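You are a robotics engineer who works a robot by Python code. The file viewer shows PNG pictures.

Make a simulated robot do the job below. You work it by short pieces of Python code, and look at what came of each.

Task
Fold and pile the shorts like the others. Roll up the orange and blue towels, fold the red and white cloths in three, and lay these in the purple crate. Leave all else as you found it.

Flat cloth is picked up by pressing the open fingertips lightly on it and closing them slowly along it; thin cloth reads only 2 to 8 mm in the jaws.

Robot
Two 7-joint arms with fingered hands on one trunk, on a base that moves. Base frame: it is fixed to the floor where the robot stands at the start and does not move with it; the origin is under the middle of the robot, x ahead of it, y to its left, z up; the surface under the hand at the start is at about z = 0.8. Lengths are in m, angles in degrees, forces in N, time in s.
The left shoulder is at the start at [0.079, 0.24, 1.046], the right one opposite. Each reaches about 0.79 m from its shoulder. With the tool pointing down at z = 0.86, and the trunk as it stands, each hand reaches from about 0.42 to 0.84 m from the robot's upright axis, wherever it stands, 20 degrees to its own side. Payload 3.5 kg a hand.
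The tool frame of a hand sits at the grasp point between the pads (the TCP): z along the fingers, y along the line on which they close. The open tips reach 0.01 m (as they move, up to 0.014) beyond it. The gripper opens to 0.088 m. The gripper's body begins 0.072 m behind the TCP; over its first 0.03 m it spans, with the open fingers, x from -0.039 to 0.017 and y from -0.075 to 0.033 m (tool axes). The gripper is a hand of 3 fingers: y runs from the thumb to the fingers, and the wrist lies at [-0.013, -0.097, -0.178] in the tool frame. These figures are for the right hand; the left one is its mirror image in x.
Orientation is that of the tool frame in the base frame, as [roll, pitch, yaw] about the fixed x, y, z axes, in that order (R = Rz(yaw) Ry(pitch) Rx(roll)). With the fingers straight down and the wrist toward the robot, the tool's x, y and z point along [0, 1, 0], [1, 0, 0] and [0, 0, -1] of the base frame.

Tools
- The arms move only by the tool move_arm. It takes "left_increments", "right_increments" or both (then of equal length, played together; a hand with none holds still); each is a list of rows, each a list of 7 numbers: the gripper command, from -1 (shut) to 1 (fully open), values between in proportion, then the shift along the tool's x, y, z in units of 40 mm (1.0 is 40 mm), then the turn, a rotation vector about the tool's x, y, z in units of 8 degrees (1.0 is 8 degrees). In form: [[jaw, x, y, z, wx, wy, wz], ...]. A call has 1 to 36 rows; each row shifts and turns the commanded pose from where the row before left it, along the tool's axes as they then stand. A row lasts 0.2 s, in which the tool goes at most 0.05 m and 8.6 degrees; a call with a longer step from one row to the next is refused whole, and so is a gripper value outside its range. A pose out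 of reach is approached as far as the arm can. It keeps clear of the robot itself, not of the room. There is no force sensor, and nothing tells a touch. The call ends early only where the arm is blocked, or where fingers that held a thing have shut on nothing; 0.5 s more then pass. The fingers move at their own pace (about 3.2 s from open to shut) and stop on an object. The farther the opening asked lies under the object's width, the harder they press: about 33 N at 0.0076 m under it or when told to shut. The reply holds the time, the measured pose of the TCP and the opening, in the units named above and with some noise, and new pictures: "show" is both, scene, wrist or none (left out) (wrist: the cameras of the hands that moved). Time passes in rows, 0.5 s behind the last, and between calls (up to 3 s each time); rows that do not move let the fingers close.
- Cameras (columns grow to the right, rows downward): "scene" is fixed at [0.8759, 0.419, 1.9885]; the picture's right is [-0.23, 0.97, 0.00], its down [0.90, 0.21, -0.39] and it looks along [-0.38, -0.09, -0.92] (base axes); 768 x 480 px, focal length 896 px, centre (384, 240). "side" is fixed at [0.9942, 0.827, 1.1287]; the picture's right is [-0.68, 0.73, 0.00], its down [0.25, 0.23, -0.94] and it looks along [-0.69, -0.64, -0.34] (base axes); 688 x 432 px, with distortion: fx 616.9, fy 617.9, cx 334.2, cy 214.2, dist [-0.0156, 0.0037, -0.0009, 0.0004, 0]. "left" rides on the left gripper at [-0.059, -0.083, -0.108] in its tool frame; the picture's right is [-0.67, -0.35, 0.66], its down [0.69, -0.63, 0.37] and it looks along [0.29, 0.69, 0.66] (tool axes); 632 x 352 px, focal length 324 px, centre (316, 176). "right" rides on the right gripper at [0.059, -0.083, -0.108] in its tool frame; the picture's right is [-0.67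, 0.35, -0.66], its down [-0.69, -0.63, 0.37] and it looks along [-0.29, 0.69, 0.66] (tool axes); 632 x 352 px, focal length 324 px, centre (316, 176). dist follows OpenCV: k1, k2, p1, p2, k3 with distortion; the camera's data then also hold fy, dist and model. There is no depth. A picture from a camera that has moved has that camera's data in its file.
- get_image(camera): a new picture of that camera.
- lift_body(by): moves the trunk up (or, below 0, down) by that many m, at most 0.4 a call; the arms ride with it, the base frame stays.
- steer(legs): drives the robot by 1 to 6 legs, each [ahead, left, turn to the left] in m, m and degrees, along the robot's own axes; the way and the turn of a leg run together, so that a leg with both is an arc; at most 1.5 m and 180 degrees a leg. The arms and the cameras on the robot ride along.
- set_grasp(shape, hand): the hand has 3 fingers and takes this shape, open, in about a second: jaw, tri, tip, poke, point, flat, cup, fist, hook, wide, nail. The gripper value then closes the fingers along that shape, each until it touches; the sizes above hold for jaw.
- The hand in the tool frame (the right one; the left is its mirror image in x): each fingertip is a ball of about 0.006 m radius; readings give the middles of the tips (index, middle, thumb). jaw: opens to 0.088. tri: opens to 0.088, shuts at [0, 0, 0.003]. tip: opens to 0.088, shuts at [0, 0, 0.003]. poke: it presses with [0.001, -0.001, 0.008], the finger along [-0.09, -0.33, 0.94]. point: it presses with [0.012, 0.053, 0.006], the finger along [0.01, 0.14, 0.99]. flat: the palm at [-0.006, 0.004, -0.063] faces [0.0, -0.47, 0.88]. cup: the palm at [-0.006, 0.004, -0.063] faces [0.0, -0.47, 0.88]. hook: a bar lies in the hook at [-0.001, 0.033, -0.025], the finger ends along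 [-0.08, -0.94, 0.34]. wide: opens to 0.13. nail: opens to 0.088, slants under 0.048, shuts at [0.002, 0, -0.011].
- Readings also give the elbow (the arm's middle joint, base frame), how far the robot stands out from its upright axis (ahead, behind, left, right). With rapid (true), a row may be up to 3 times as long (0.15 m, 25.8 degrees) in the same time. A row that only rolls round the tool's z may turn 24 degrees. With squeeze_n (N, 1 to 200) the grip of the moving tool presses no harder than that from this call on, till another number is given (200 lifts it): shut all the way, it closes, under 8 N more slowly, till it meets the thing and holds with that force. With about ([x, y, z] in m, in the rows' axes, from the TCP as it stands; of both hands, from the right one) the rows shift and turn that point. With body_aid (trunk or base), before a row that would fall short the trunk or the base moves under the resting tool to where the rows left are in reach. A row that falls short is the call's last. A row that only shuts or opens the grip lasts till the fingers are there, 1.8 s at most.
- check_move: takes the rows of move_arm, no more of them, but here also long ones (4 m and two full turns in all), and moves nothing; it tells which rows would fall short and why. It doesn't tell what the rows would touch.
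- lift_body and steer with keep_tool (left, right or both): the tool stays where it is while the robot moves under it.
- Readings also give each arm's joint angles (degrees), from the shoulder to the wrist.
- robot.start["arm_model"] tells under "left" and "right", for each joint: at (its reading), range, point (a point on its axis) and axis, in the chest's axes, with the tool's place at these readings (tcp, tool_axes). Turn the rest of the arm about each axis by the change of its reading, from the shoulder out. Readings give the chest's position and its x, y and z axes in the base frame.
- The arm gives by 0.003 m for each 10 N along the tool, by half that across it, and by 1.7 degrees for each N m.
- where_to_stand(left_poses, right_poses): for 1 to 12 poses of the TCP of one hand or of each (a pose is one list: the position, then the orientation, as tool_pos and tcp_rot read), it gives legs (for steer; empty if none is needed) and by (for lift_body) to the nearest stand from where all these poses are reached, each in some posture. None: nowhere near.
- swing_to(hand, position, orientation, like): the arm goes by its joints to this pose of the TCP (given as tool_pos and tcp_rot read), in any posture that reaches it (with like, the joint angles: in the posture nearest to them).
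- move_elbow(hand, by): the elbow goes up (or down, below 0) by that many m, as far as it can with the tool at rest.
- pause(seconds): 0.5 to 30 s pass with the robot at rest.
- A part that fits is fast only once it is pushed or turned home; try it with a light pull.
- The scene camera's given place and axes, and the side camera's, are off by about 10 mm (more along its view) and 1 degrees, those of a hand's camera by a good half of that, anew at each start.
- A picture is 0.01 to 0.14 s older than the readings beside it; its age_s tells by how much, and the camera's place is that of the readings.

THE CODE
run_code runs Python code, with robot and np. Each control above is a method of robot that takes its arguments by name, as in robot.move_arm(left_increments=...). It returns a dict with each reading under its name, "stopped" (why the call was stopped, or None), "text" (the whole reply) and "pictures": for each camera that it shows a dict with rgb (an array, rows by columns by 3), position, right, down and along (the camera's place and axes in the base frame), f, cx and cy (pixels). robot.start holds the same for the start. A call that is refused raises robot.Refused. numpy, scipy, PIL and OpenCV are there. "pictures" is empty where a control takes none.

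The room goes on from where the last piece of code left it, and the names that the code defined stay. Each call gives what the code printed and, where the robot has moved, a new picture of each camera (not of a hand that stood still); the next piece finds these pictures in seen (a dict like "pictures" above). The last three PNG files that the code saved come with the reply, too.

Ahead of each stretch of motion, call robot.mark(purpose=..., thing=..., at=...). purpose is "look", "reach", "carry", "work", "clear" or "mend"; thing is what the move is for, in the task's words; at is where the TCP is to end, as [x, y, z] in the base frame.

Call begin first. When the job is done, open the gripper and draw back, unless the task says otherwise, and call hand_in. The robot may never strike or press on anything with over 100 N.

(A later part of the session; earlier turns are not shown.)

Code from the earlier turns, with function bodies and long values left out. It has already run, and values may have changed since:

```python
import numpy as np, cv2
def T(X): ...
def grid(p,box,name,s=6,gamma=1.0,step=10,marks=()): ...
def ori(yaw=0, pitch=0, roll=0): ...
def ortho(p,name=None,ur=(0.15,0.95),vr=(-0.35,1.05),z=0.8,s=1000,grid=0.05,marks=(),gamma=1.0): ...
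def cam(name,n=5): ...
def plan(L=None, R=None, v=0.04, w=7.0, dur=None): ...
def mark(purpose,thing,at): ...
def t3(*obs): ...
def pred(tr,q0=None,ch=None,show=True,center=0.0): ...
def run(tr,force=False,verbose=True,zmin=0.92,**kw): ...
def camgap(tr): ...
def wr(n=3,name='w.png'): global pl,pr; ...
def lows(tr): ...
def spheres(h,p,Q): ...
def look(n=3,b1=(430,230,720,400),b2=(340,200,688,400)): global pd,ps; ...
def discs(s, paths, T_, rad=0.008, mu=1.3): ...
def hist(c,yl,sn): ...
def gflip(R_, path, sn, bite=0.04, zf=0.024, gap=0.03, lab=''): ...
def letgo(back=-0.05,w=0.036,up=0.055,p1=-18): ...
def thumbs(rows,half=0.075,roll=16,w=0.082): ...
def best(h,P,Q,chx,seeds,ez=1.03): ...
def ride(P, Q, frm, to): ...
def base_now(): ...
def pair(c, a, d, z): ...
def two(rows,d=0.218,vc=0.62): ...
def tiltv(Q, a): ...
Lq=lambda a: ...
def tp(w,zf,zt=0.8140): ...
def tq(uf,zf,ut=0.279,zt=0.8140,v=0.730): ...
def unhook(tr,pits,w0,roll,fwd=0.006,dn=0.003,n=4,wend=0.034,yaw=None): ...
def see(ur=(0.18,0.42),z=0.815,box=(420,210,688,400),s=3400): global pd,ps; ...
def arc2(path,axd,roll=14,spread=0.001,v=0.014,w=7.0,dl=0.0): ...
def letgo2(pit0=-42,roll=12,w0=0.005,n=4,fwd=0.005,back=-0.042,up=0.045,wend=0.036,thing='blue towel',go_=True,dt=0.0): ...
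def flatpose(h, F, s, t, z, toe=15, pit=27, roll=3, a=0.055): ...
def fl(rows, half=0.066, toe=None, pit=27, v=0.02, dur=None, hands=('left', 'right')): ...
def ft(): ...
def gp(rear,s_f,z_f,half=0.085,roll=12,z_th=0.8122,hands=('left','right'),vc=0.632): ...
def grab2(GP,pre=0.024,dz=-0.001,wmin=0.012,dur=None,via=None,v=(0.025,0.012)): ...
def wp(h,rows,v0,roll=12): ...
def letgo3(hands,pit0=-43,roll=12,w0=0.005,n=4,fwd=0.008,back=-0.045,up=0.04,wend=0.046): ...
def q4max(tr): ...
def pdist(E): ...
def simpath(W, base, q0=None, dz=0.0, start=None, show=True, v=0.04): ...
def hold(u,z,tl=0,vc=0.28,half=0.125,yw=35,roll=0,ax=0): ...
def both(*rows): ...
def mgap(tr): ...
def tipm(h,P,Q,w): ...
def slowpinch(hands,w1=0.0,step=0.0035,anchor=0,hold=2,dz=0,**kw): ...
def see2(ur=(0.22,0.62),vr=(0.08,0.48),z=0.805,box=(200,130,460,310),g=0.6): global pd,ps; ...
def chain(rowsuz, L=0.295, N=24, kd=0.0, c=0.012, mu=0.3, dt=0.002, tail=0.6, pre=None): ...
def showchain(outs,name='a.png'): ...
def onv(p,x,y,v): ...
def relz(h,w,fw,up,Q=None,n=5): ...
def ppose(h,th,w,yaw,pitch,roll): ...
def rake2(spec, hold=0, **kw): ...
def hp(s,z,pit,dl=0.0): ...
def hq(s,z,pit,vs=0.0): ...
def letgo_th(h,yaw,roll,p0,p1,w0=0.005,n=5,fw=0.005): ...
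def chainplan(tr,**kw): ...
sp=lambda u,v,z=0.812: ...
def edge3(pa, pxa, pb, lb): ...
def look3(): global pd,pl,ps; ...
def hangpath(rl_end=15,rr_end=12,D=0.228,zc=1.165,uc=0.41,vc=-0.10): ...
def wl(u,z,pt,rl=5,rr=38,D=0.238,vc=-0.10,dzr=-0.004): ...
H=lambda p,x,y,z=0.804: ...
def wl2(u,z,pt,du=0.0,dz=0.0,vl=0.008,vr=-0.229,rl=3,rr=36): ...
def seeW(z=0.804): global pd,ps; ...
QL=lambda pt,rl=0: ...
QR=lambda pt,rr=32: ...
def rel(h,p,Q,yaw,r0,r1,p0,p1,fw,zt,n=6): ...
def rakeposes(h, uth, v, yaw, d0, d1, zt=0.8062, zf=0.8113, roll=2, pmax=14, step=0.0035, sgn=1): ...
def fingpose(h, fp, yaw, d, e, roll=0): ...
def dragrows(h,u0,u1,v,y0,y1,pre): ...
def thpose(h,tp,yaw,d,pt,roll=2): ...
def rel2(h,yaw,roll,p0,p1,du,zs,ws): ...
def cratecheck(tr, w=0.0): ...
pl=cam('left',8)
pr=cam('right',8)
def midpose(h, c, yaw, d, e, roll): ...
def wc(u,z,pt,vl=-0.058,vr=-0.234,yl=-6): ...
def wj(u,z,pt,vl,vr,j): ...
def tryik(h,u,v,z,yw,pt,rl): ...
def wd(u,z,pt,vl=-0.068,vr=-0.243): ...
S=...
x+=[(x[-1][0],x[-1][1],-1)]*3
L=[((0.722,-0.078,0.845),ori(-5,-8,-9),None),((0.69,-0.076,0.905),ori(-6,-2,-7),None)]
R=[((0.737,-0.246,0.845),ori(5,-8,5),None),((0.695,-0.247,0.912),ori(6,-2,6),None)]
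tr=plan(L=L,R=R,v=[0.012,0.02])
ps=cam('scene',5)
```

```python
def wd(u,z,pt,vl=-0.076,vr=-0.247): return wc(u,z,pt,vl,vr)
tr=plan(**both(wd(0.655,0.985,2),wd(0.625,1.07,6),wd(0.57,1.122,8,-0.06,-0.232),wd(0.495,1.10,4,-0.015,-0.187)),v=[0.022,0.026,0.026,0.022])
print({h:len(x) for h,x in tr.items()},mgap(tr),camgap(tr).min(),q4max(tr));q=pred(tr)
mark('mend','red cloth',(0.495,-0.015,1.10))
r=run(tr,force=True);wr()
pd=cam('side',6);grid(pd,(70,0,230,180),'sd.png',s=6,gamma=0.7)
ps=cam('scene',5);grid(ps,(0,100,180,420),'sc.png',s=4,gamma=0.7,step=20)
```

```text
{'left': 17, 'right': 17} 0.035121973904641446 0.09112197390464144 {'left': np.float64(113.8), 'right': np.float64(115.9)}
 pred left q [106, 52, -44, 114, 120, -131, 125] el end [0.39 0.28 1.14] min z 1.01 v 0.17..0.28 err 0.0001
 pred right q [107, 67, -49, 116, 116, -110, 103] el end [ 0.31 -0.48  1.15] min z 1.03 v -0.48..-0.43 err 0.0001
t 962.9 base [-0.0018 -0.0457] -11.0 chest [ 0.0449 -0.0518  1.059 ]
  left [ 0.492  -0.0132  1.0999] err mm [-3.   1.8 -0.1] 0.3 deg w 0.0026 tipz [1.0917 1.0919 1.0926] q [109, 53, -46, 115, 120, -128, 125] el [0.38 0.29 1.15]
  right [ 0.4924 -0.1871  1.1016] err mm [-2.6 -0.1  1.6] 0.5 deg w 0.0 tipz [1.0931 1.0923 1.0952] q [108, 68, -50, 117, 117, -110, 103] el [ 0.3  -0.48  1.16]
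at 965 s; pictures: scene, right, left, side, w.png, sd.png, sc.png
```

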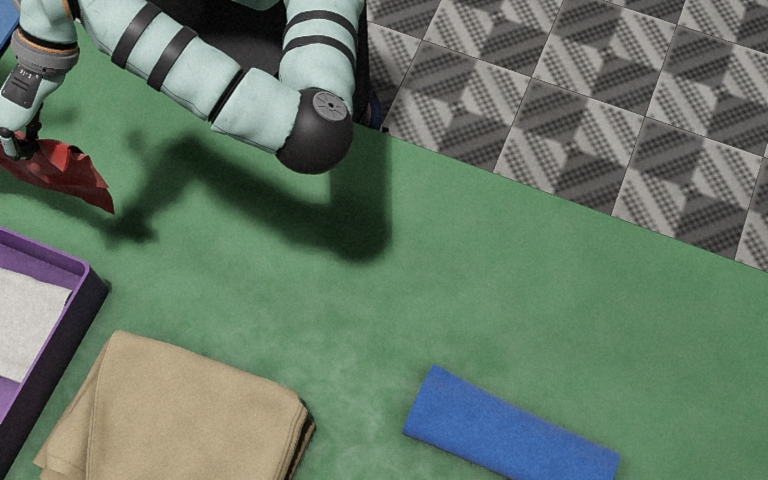

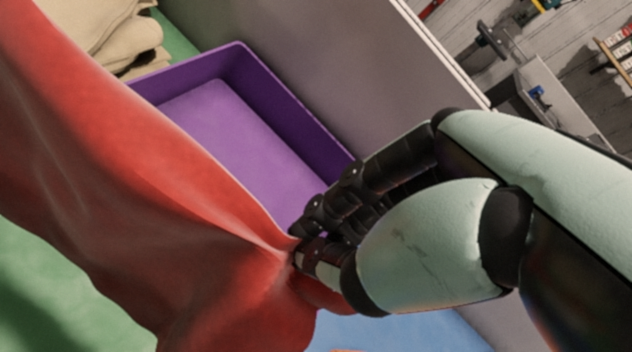

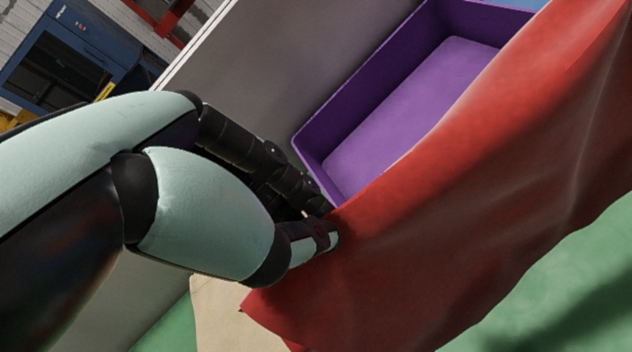

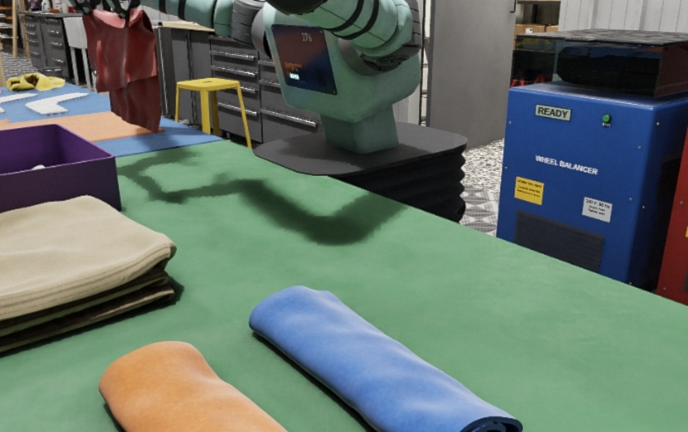

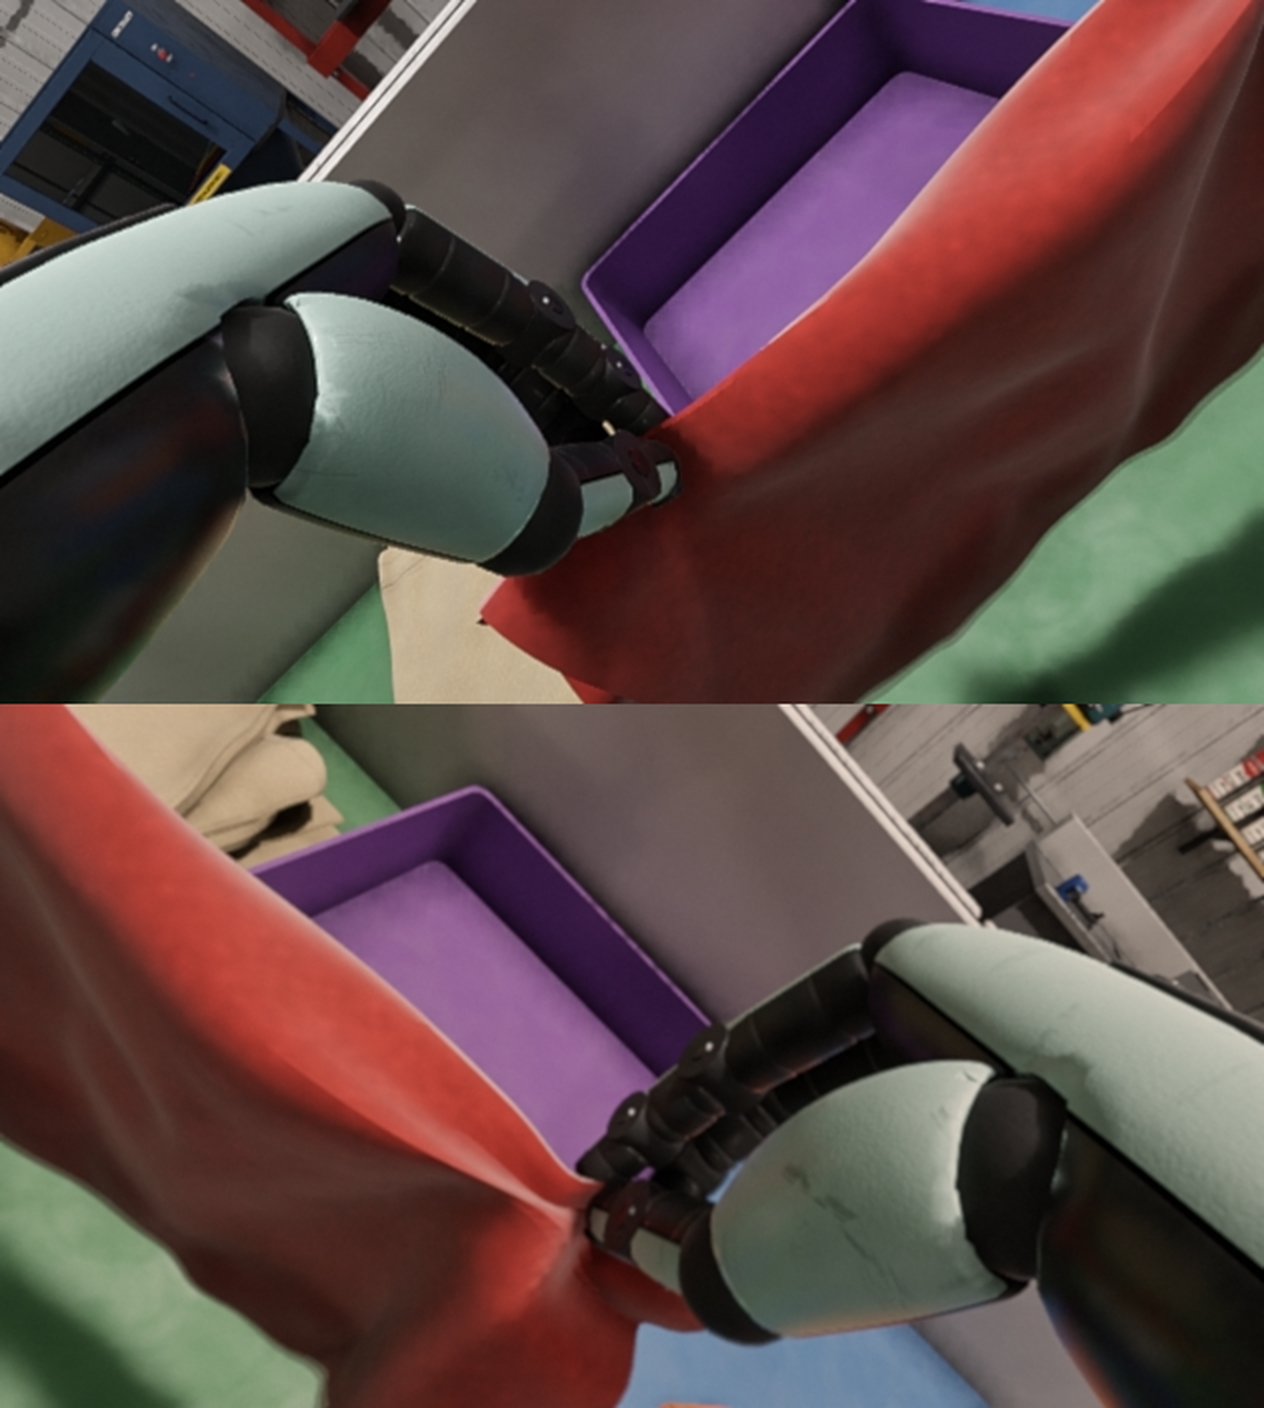

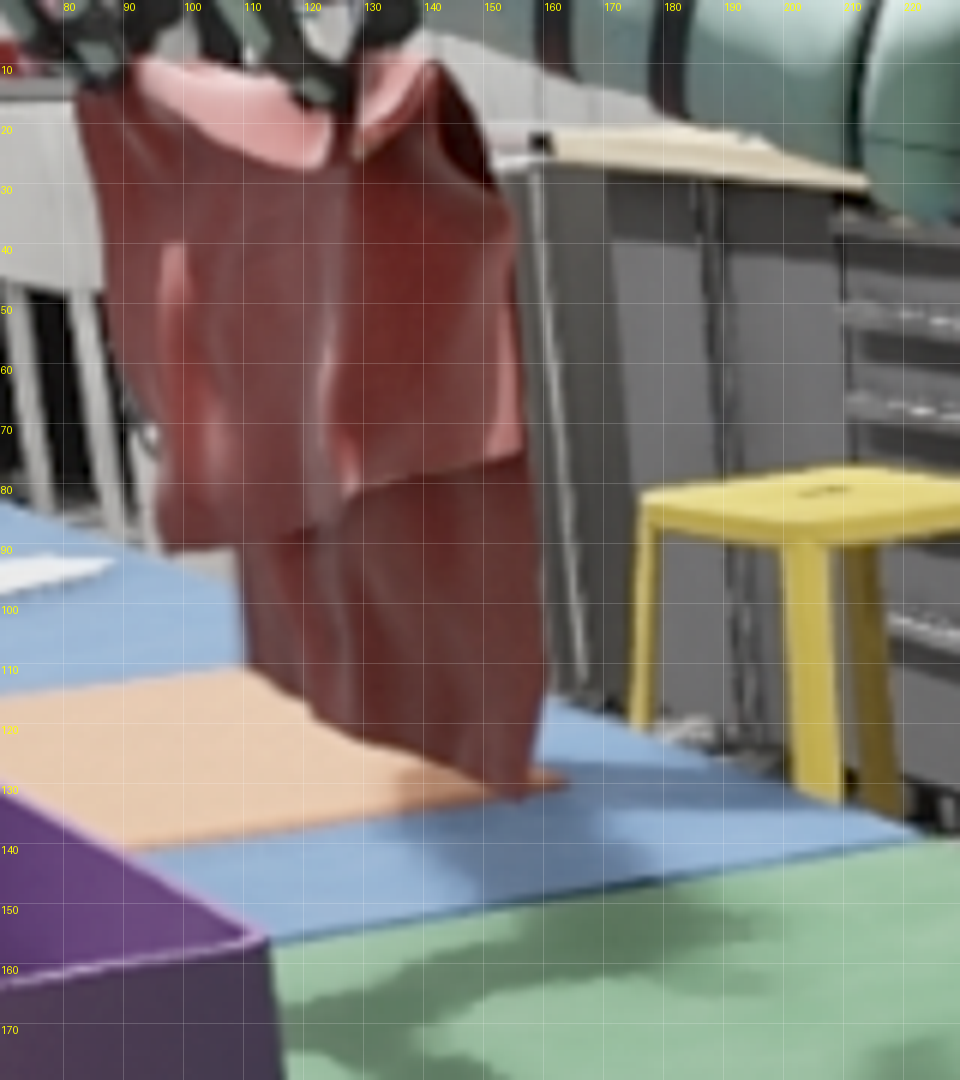

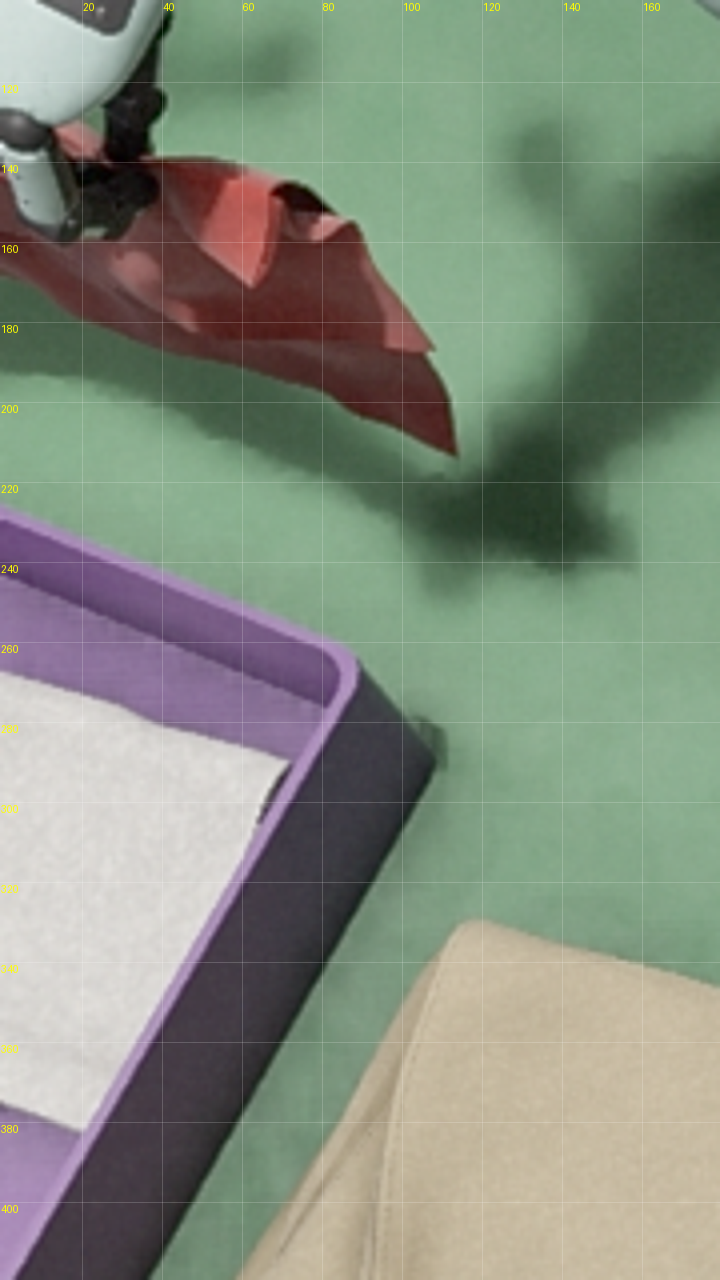

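```python
a=t3((pd,156.5,75),(ps,108,187));b=t3((pd,157,132.5),(ps,114,214));c=t3((pd,127.5,26),(ps,62.5,171))
for nm,px,v in (('I R',(97,91),-0.222),('F R',(111,111),-0.222),('I mid',(126,82),-0.06),('I mid2',(112,90),-0.13),('F mid',(128,122.5),-0.10)):
    print(nm,np.round(onv(pd,*px,v),3))
print('white',H(ps,0,266.5,0.815),H(ps,72,290,0.816),H(ps,0,374,0.812),H(ps,20,382,0.812))
```

```text
[0.4821 0.0523 1.0114] [[-0.2, 0.0], [0.2, -0.2]]
[0.4835 0.0327 0.9196] [[-0.5, 0.1], [0.4, -0.4]]
[0.5084 0.0304 1.0833] [[0.9, -0.1], [-0.8, 0.8]]
I R [ 0.486 -0.222  0.957]
F R [ 0.465 -0.222  0.917]
I mid [ 0.489 -0.06   0.99 ]
I mid2 [ 0.49  -0.13   0.969]
F mid [ 0.479 -0.1    0.915]
white [ 0.5837 -0.1271  0.815 ] [ 0.5772 -0.0156  0.816 ] [ 0.7167 -0.0481  0.812 ] [ 0.7163 -0.0176  0.812 ]
at 965 s; pictures: none, as the robot has not moved
```

```python
def wd(u,z,pt,vl=-0.015,vr=-0.187): return wc(u,z,pt,vl,vr)
tr=plan(**both(wd(0.522,1.03,4),wd(0.520,0.992,2),wd(0.498,0.977,0),wd(0.476,0.970,-2),wd(0.452,0.955,-4)),v=[0.02,0.014,0.011,0.011,0.011])
print({h:len(x) for h,x in tr.items()},mgap(tr),camgap(tr).min(),q4max(tr),cratecheck(tr));q=pred(tr)
mark('mend','red cloth',(0.452,-0.015,0.955))
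r=run(tr,force=True);wr()
pd=cam('side',6);grid(pd,(90,70,230,220),'sd.png',s=6,gamma=0.7)
ps=cam('scene',5);grid(ps,(0,100,180,280),'sc.png',s=5,gamma=0.7,step=20)
```

```text
{'left': 16, 'right': 16} 0.03343741728655972 0.08943741728655973 {'left': np.float64(128.6), 'right': np.float64(131.6)} {'left': (np.float64(0.089), ('near', 9, 1)), 'right': (np.float64(0.089), ('near', 9, 1))}
 pred left q [91, 51, -51, 129, 108, -124, 132] el end [0.39 0.3  1.06] min z 1.05 v 0.29..0.30 err 0.0003
 pred right q [91, 68, -54, 132, 104, -102, 110] el end [ 0.31 -0.5   1.09] min z 1.09 v -0.50..-0.48 err 0.0003
t 968.7 base [-0.0018 -0.0457] -11.0 chest [ 0.0447 -0.0518  1.0593]
  left [ 0.4494 -0.0132  0.9543] err mm [-2.6  1.8 -0.7] 0.4 deg w 0.0026 tipz [0.9452 0.9457 0.9476] q [91, 51, -51, 130, 109, -124, 134] el [0.39 0.3  1.06]
  right [ 0.4493 -0.1871  0.9557] err mm [-2.7 -0.1  0.7] 0.2 deg w 0.0 tipz [0.9461 0.9447 0.9488] q [91, 69, -54, 133, 104, -103, 111] el [ 0.3 -0.5  1.1]
at 969 s; pictures: scene, right, left, side, w.png, sd.png, sc.png
```

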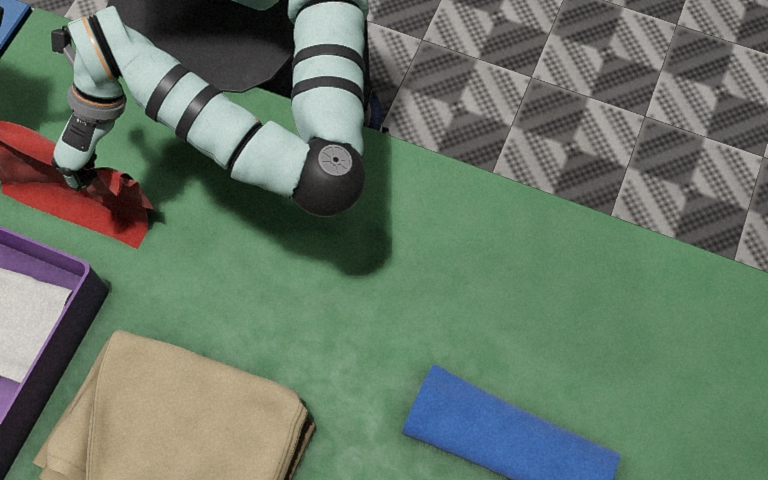

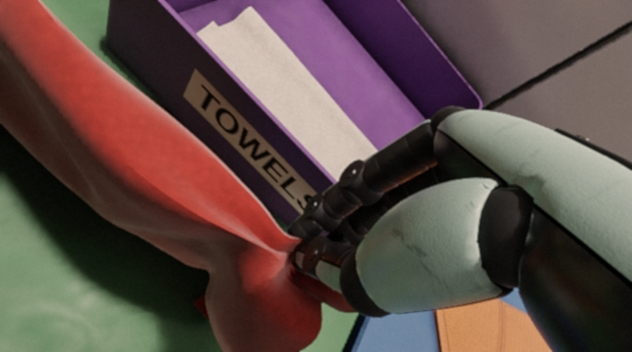

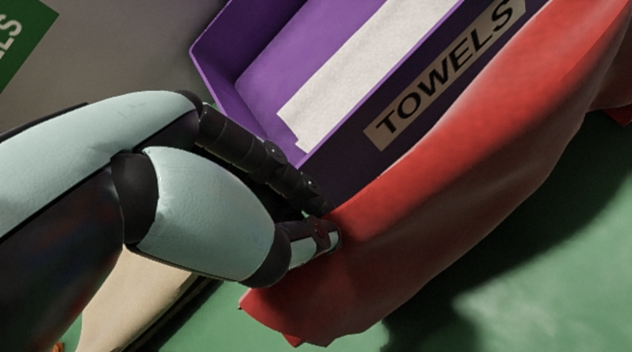

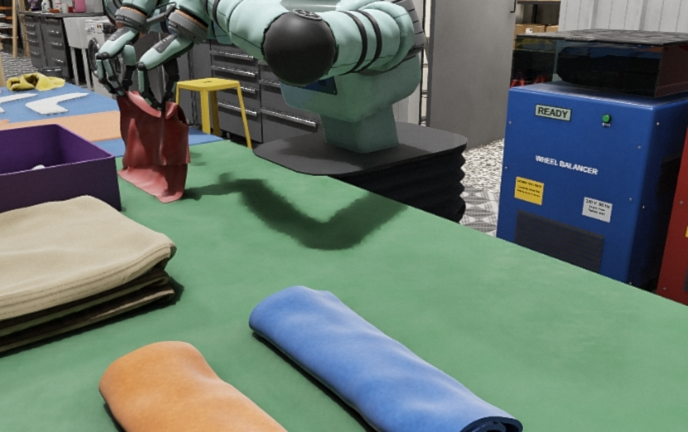

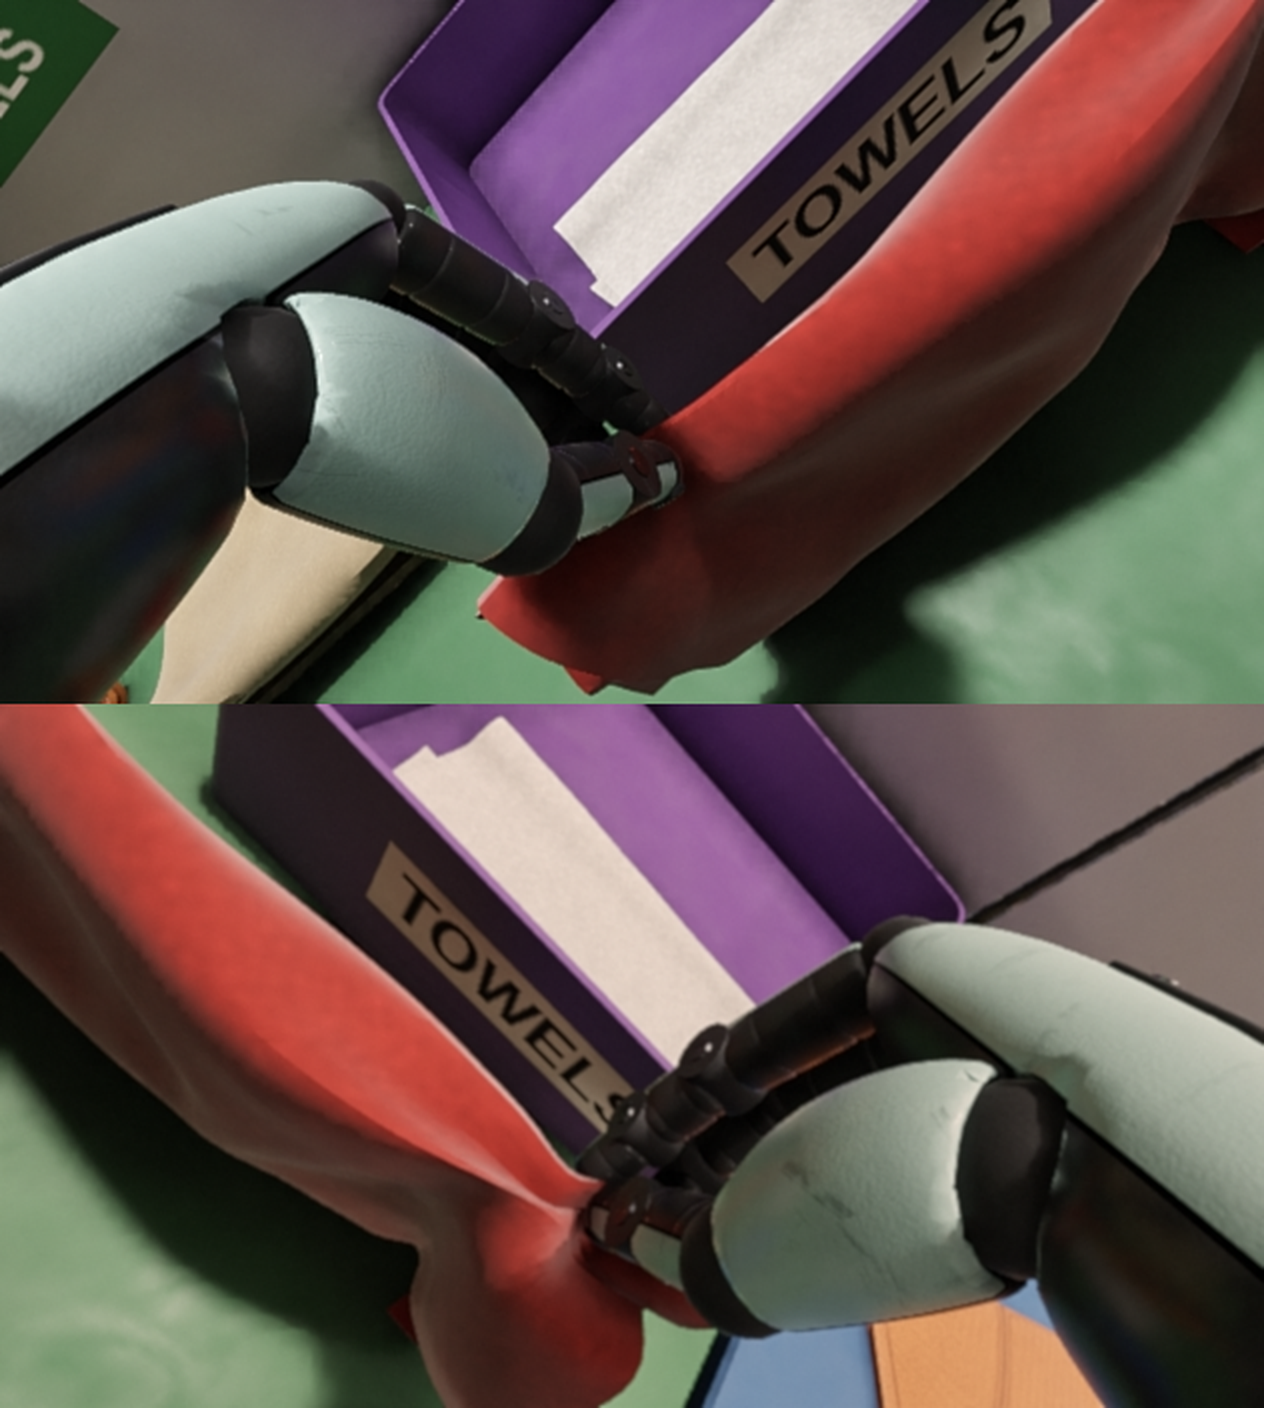

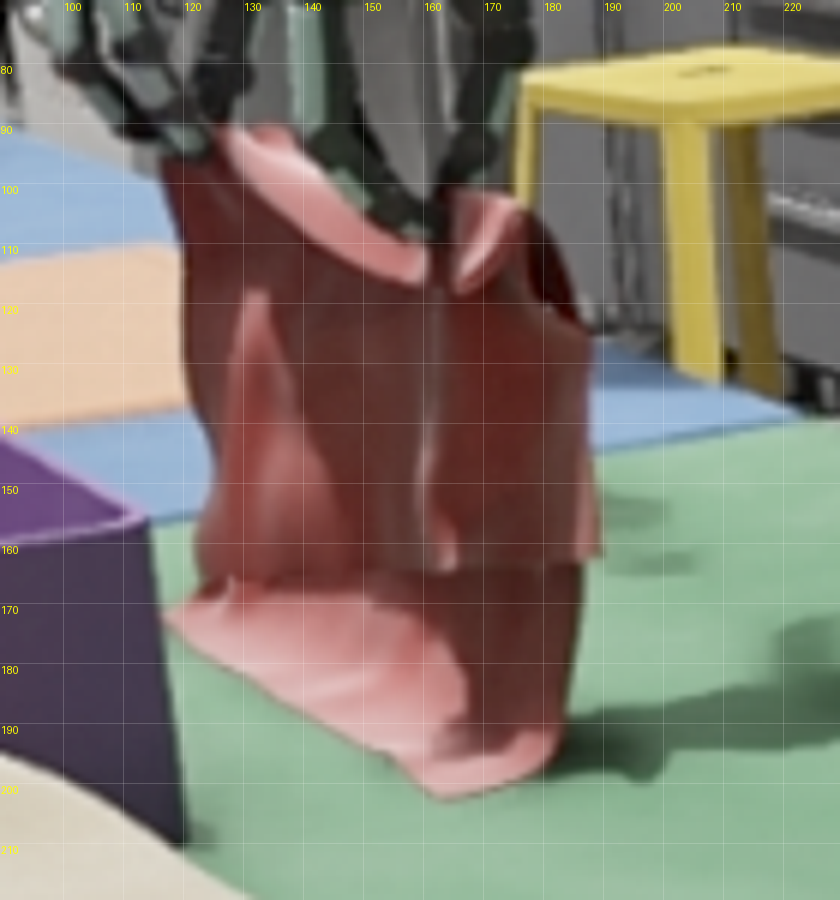

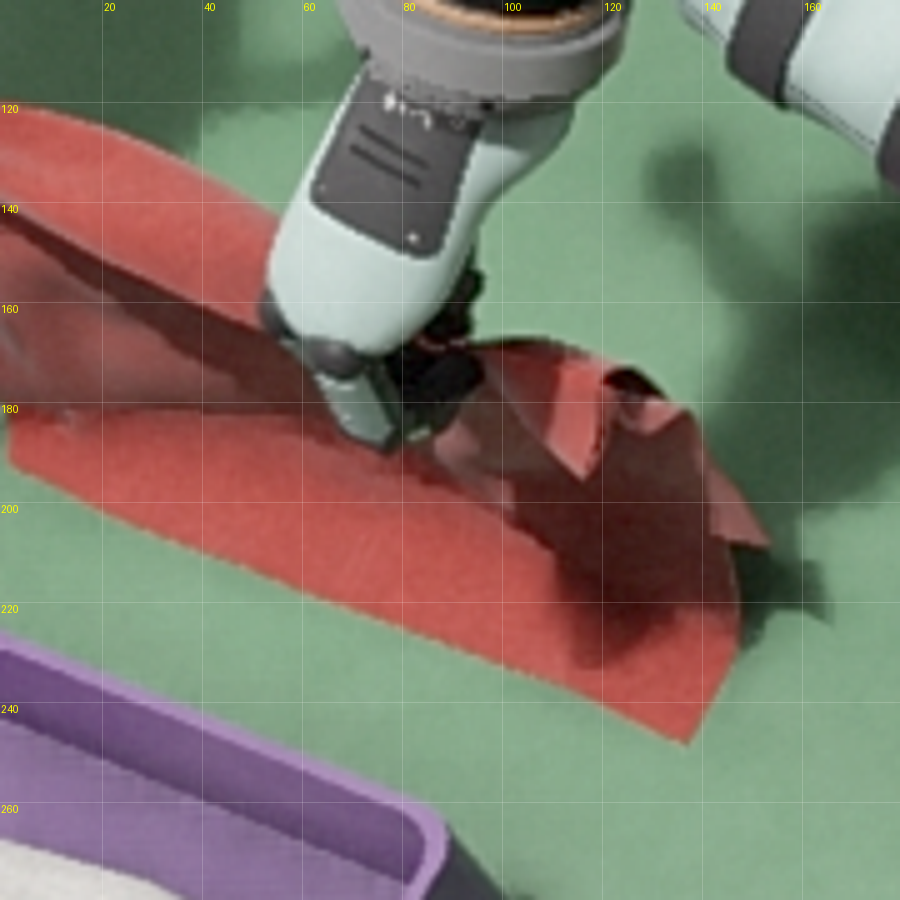

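```python
print('F left corner',H(ps,137,248.5,0.803),'F mid',H(ps,60,217,0.803),'F right end',H(ps,2,192,0.804))
print('tucked corner',t3((pr,193,303),(pl,623,125)))
print('I edge right',t3((ps,14,186),(pd,127,166)), 'I left',t3((ps,153.5,208.5),(pd,189.5,162)))
grid(pr,(150,220,350,352),'a.png',s=5,gamma=0.5,step=20)
```

```text
F left corner [0.4852 0.0334 0.803 ] F mid [ 0.4827 -0.0933  0.803 ] F right end [ 0.4792 -0.1918  0.804 ]
[ 0.4403 -0.1862  0.8031] [[-0.3, 0.3], [-0.5, -0.2]]
tucked corner [ 0.4403 -0.1862  0.8031]
[ 0.4671 -0.1713  0.8185] [[0.7, -0.7], [-0.7, 0.1]]
[0.4417 0.0546 0.8684] [[-0.1, 0.1], [0.1, -0.0]]
I edge right [ 0.4671 -0.1713  0.8185] I left [0.4417 0.0546 0.8684]
at 969 s; pictures: a.png
```

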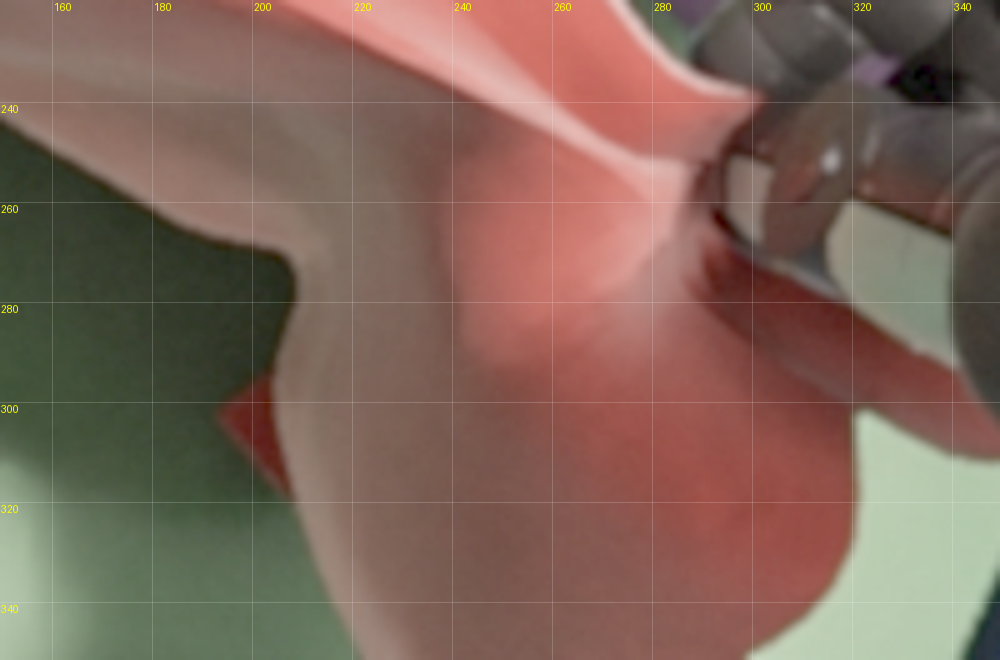

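```python
tr=plan(**both(wd(0.464,0.934,-4),wd(0.484,0.900,-4),wd(0.488,0.872,-4),wd(0.476,0.846,-5),wd(0.463,0.824,-6)),v=0.012)
print({h:len(x) for h,x in tr.items()},mgap(tr),camgap(tr).min(),q4max(tr),cratecheck(tr));q=pred(tr)
mark('mend','red cloth',(0.463,-0.015,0.824))
r=run(tr,force=True);wr()
pd=cam('side',6);grid(pd,(100,120,260,220),'sd.png',s=7,gamma=0.7)
ps=cam('scene',5);grid(ps,(0,90,200,280),'sc.png',s=5,gamma=0.7,step=20)
```

```text
{'left': 14, 'right': 14} 0.03250421905390091 0.0885042190539009 {'left': np.float64(128.3), 'right': np.float64(131.3)} {'left': (np.float64(0.0139), ('near', 8, 6)), 'right': (np.float64(0.0139), ('near', 8, 6))}
 pred left q [69, 44, -54, 125, 81, -117, 121] el end [0.36 0.3  0.95] min z 0.95 v 0.30..0.30 err 0.0003
 pred right q [72, 61, -60, 128, 79, -94, 105] el end [ 0.3 -0.5  1. ] min z 1.00 v -0.50..-0.50 err 0.0003
t 972.0 base [-0.0018 -0.0457] -11.0 chest [ 0.0446 -0.0517  1.0592]
  left [ 0.4609 -0.0134  0.824 ] err mm [-2.1  1.6  0. ] 0.3 deg w 0.0026 tipz [0.8147 0.8152 0.8175] q [69, 44, -54, 126, 82, -118, 122] el [0.36 0.31 0.95]
  right [ 0.4599 -0.1868  0.8253] err mm [-3.1  0.2  1.3] 0.3 deg w 0.0 tipz [0.8155 0.8141 0.8184] q [72, 61, -59, 130, 79, -95, 106] el [ 0.3 -0.5  1. ]
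at 972 s; pictures: scene, right, left, side, w.png, sd.png, sc.png
```

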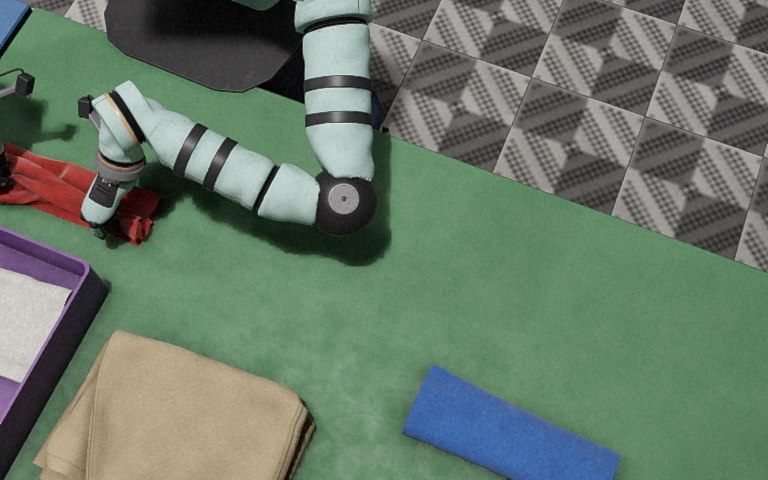

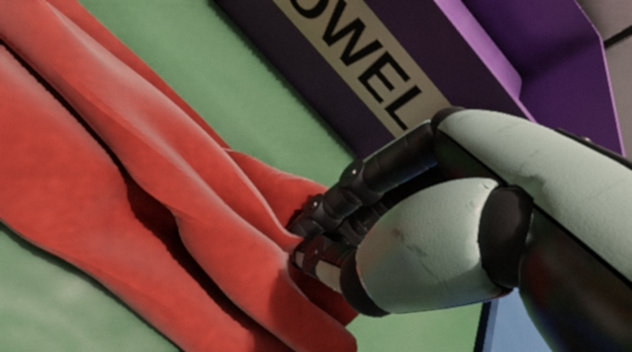

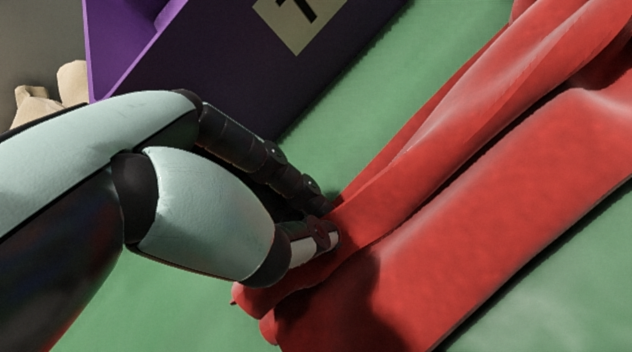

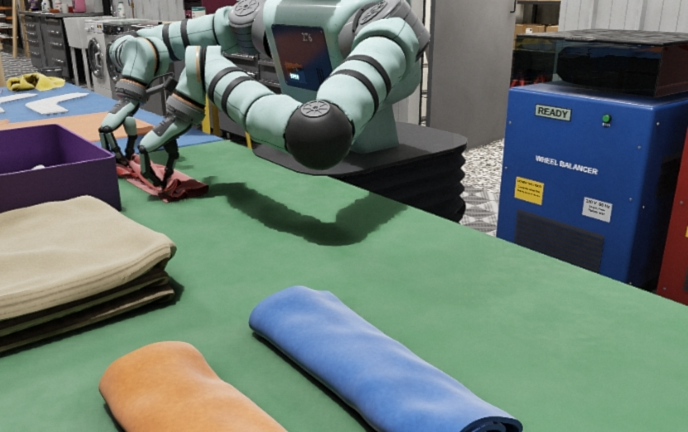

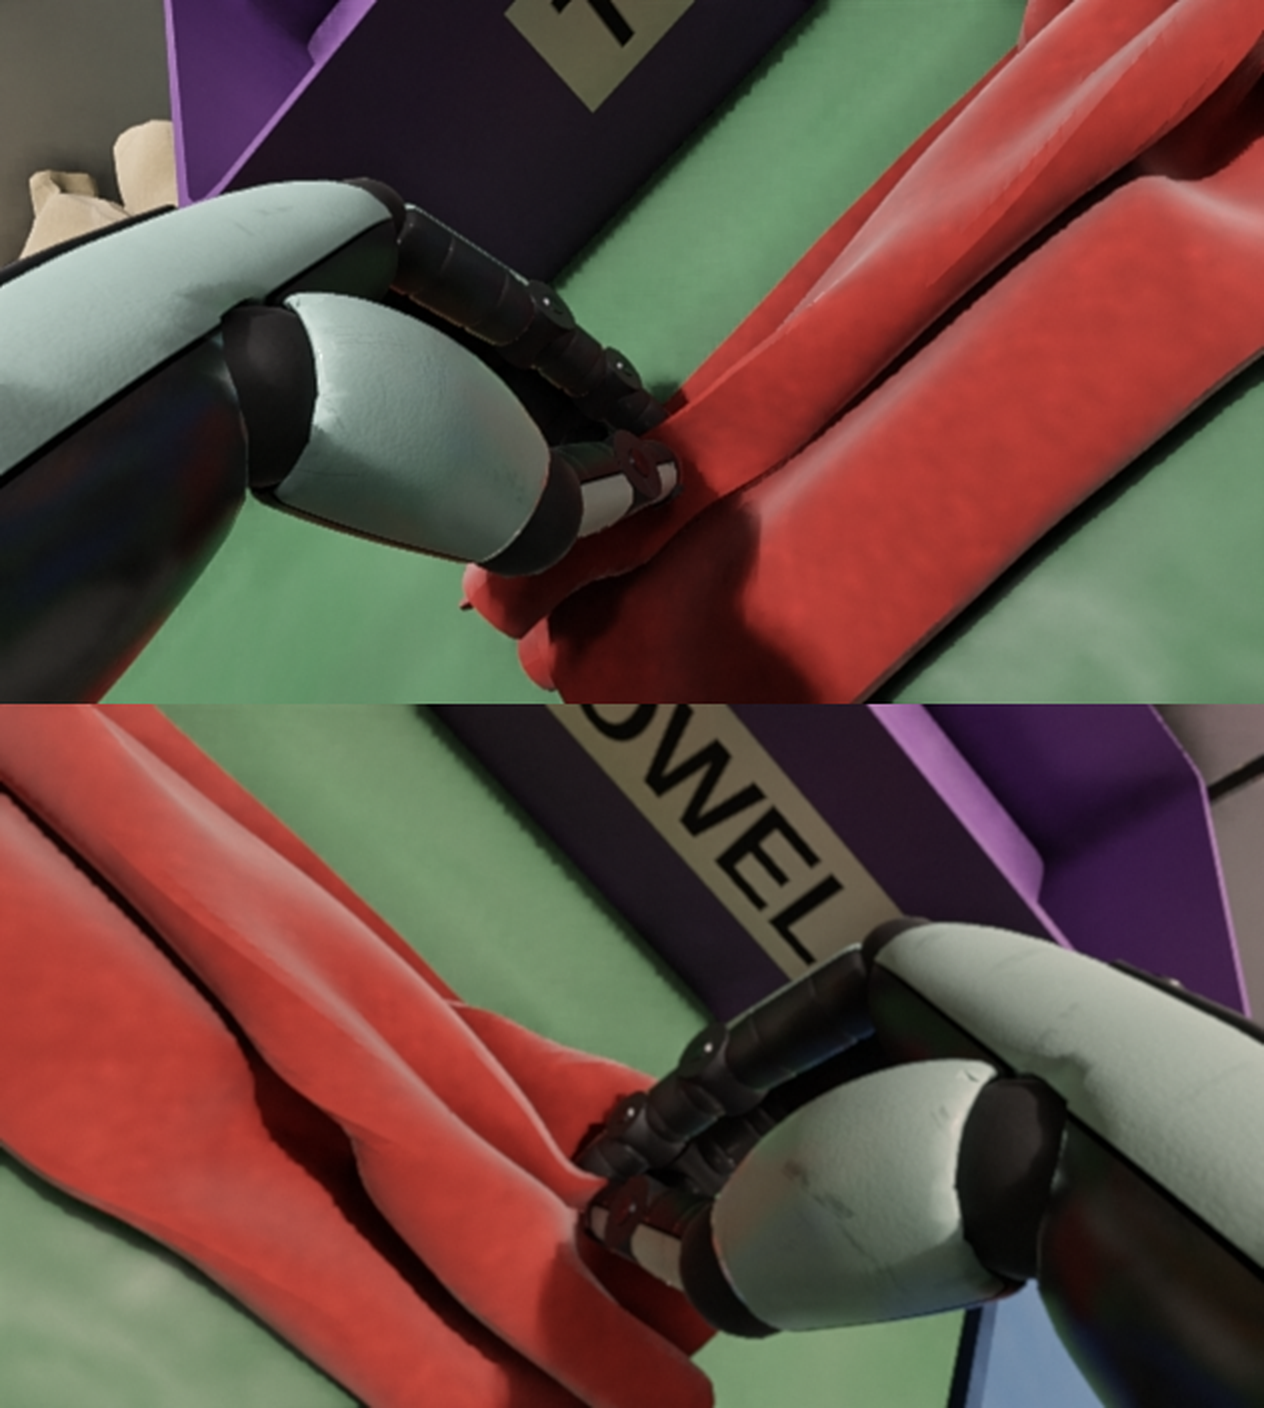

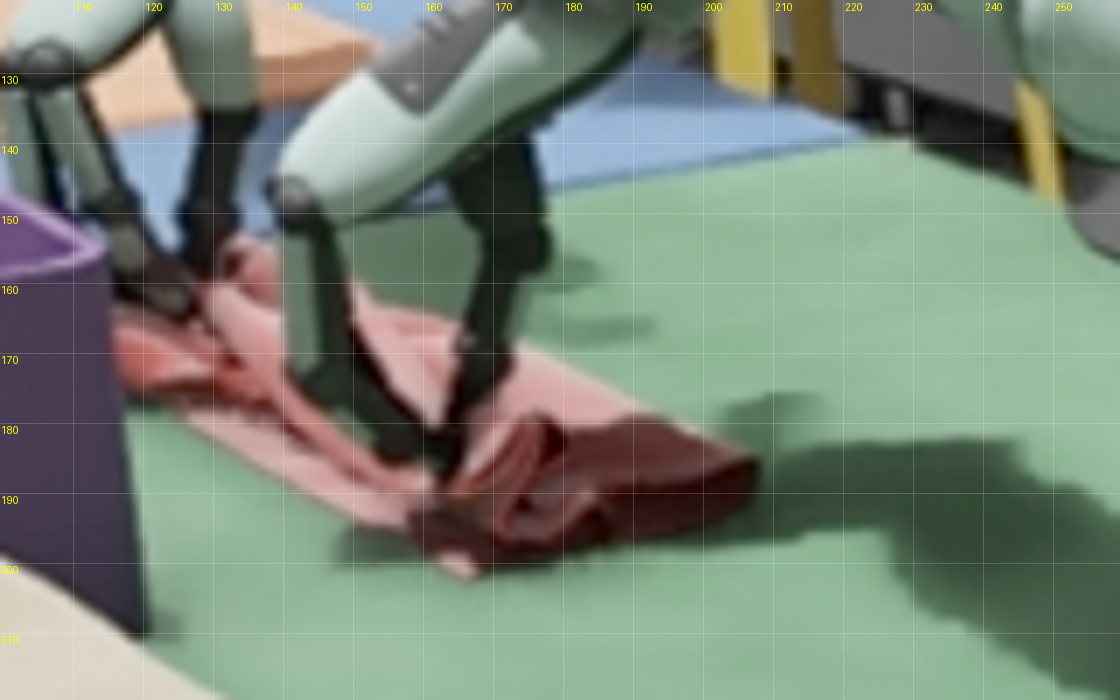

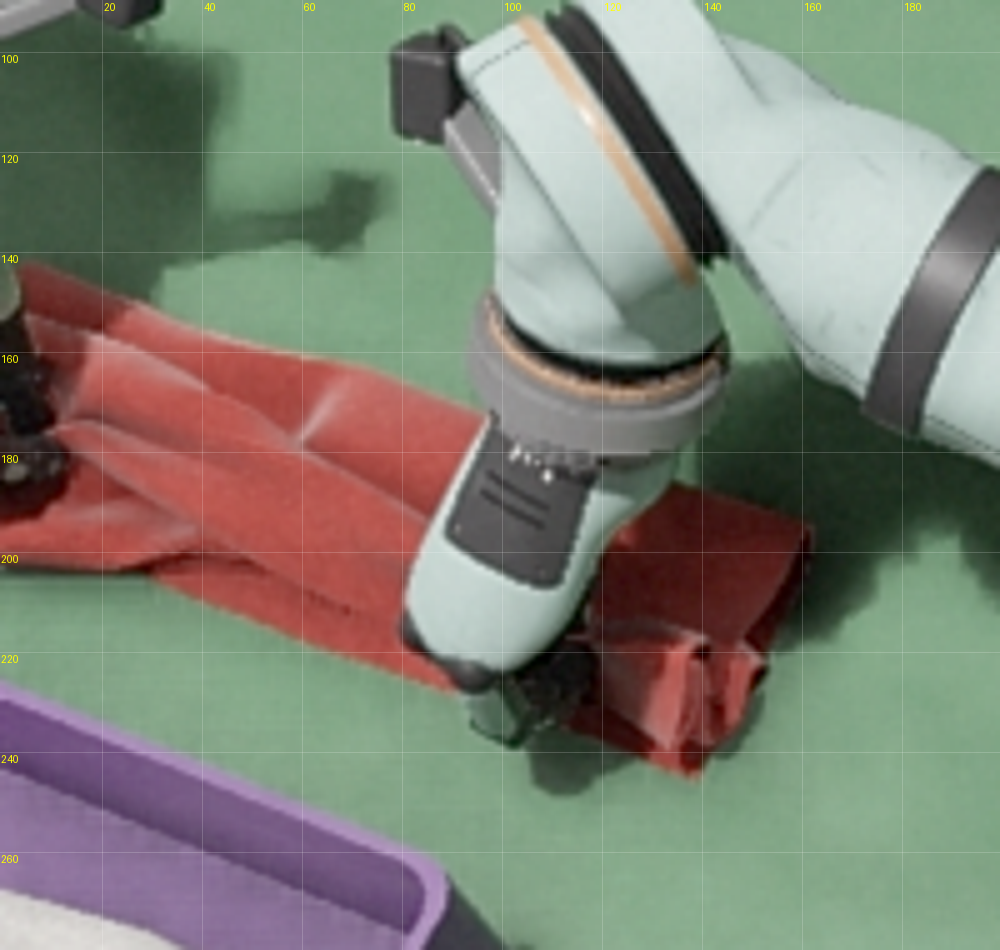

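```python
print('hinge L',t3((ps,161.5,195),(pd,207.5,185.5)));print('F corner',t3((ps,139,245),(pd,167,202)))
for x,y in ((110,181),(76,164),(45,157),(8,142)): print(H(ps,x,y,0.812))
for x,y in ((50,215),(70,221.5),(30,204)): print('F edge',H(ps,x,y,0.803))
print(H(pr,180,351,0.811),H(pr,90,275,0.811),H(pr,0,222,0.811),H(pl,435,350,0.812),H(pl,540,252,0.812),H(pl,630,177,0.812))
ortho(ps,'a.png',(0.34,0.54),(-0.26,0.08),z=0.812,s=3500,gamma=0.6,grid=0.02)
```

```text
[0.4014 0.0321 0.8149] [[-0.3, 0.3], [0.3, -0.1]]
hinge L [0.4014 0.0321 0.8149]
[0.4789 0.0332 0.8021] [[0.1, -0.1], [-0.1, 0.0]]
F corner [0.4789 0.0332 0.8021]
[ 0.4075 -0.0494  0.812 ]
[ 0.4013 -0.1094  0.812 ]
[ 0.4081 -0.1577  0.812 ]
[ 0.4064 -0.2217  0.812 ]
F edge [ 0.4853 -0.1084  0.803 ]
F edge [ 0.4836 -0.0763  0.803 ]
F edge [ 0.4807 -0.1443  0.803 ]
[ 0.4059 -0.1731  0.811 ] [ 0.4065 -0.1346  0.811 ] [ 0.4025 -0.1055  0.811 ] [ 0.4004 -0.0202  0.812 ] [ 0.4024 -0.0674  0.812 ] [ 0.4021 -0.1016  0.812 ]
at 972 s; pictures: a.png
```

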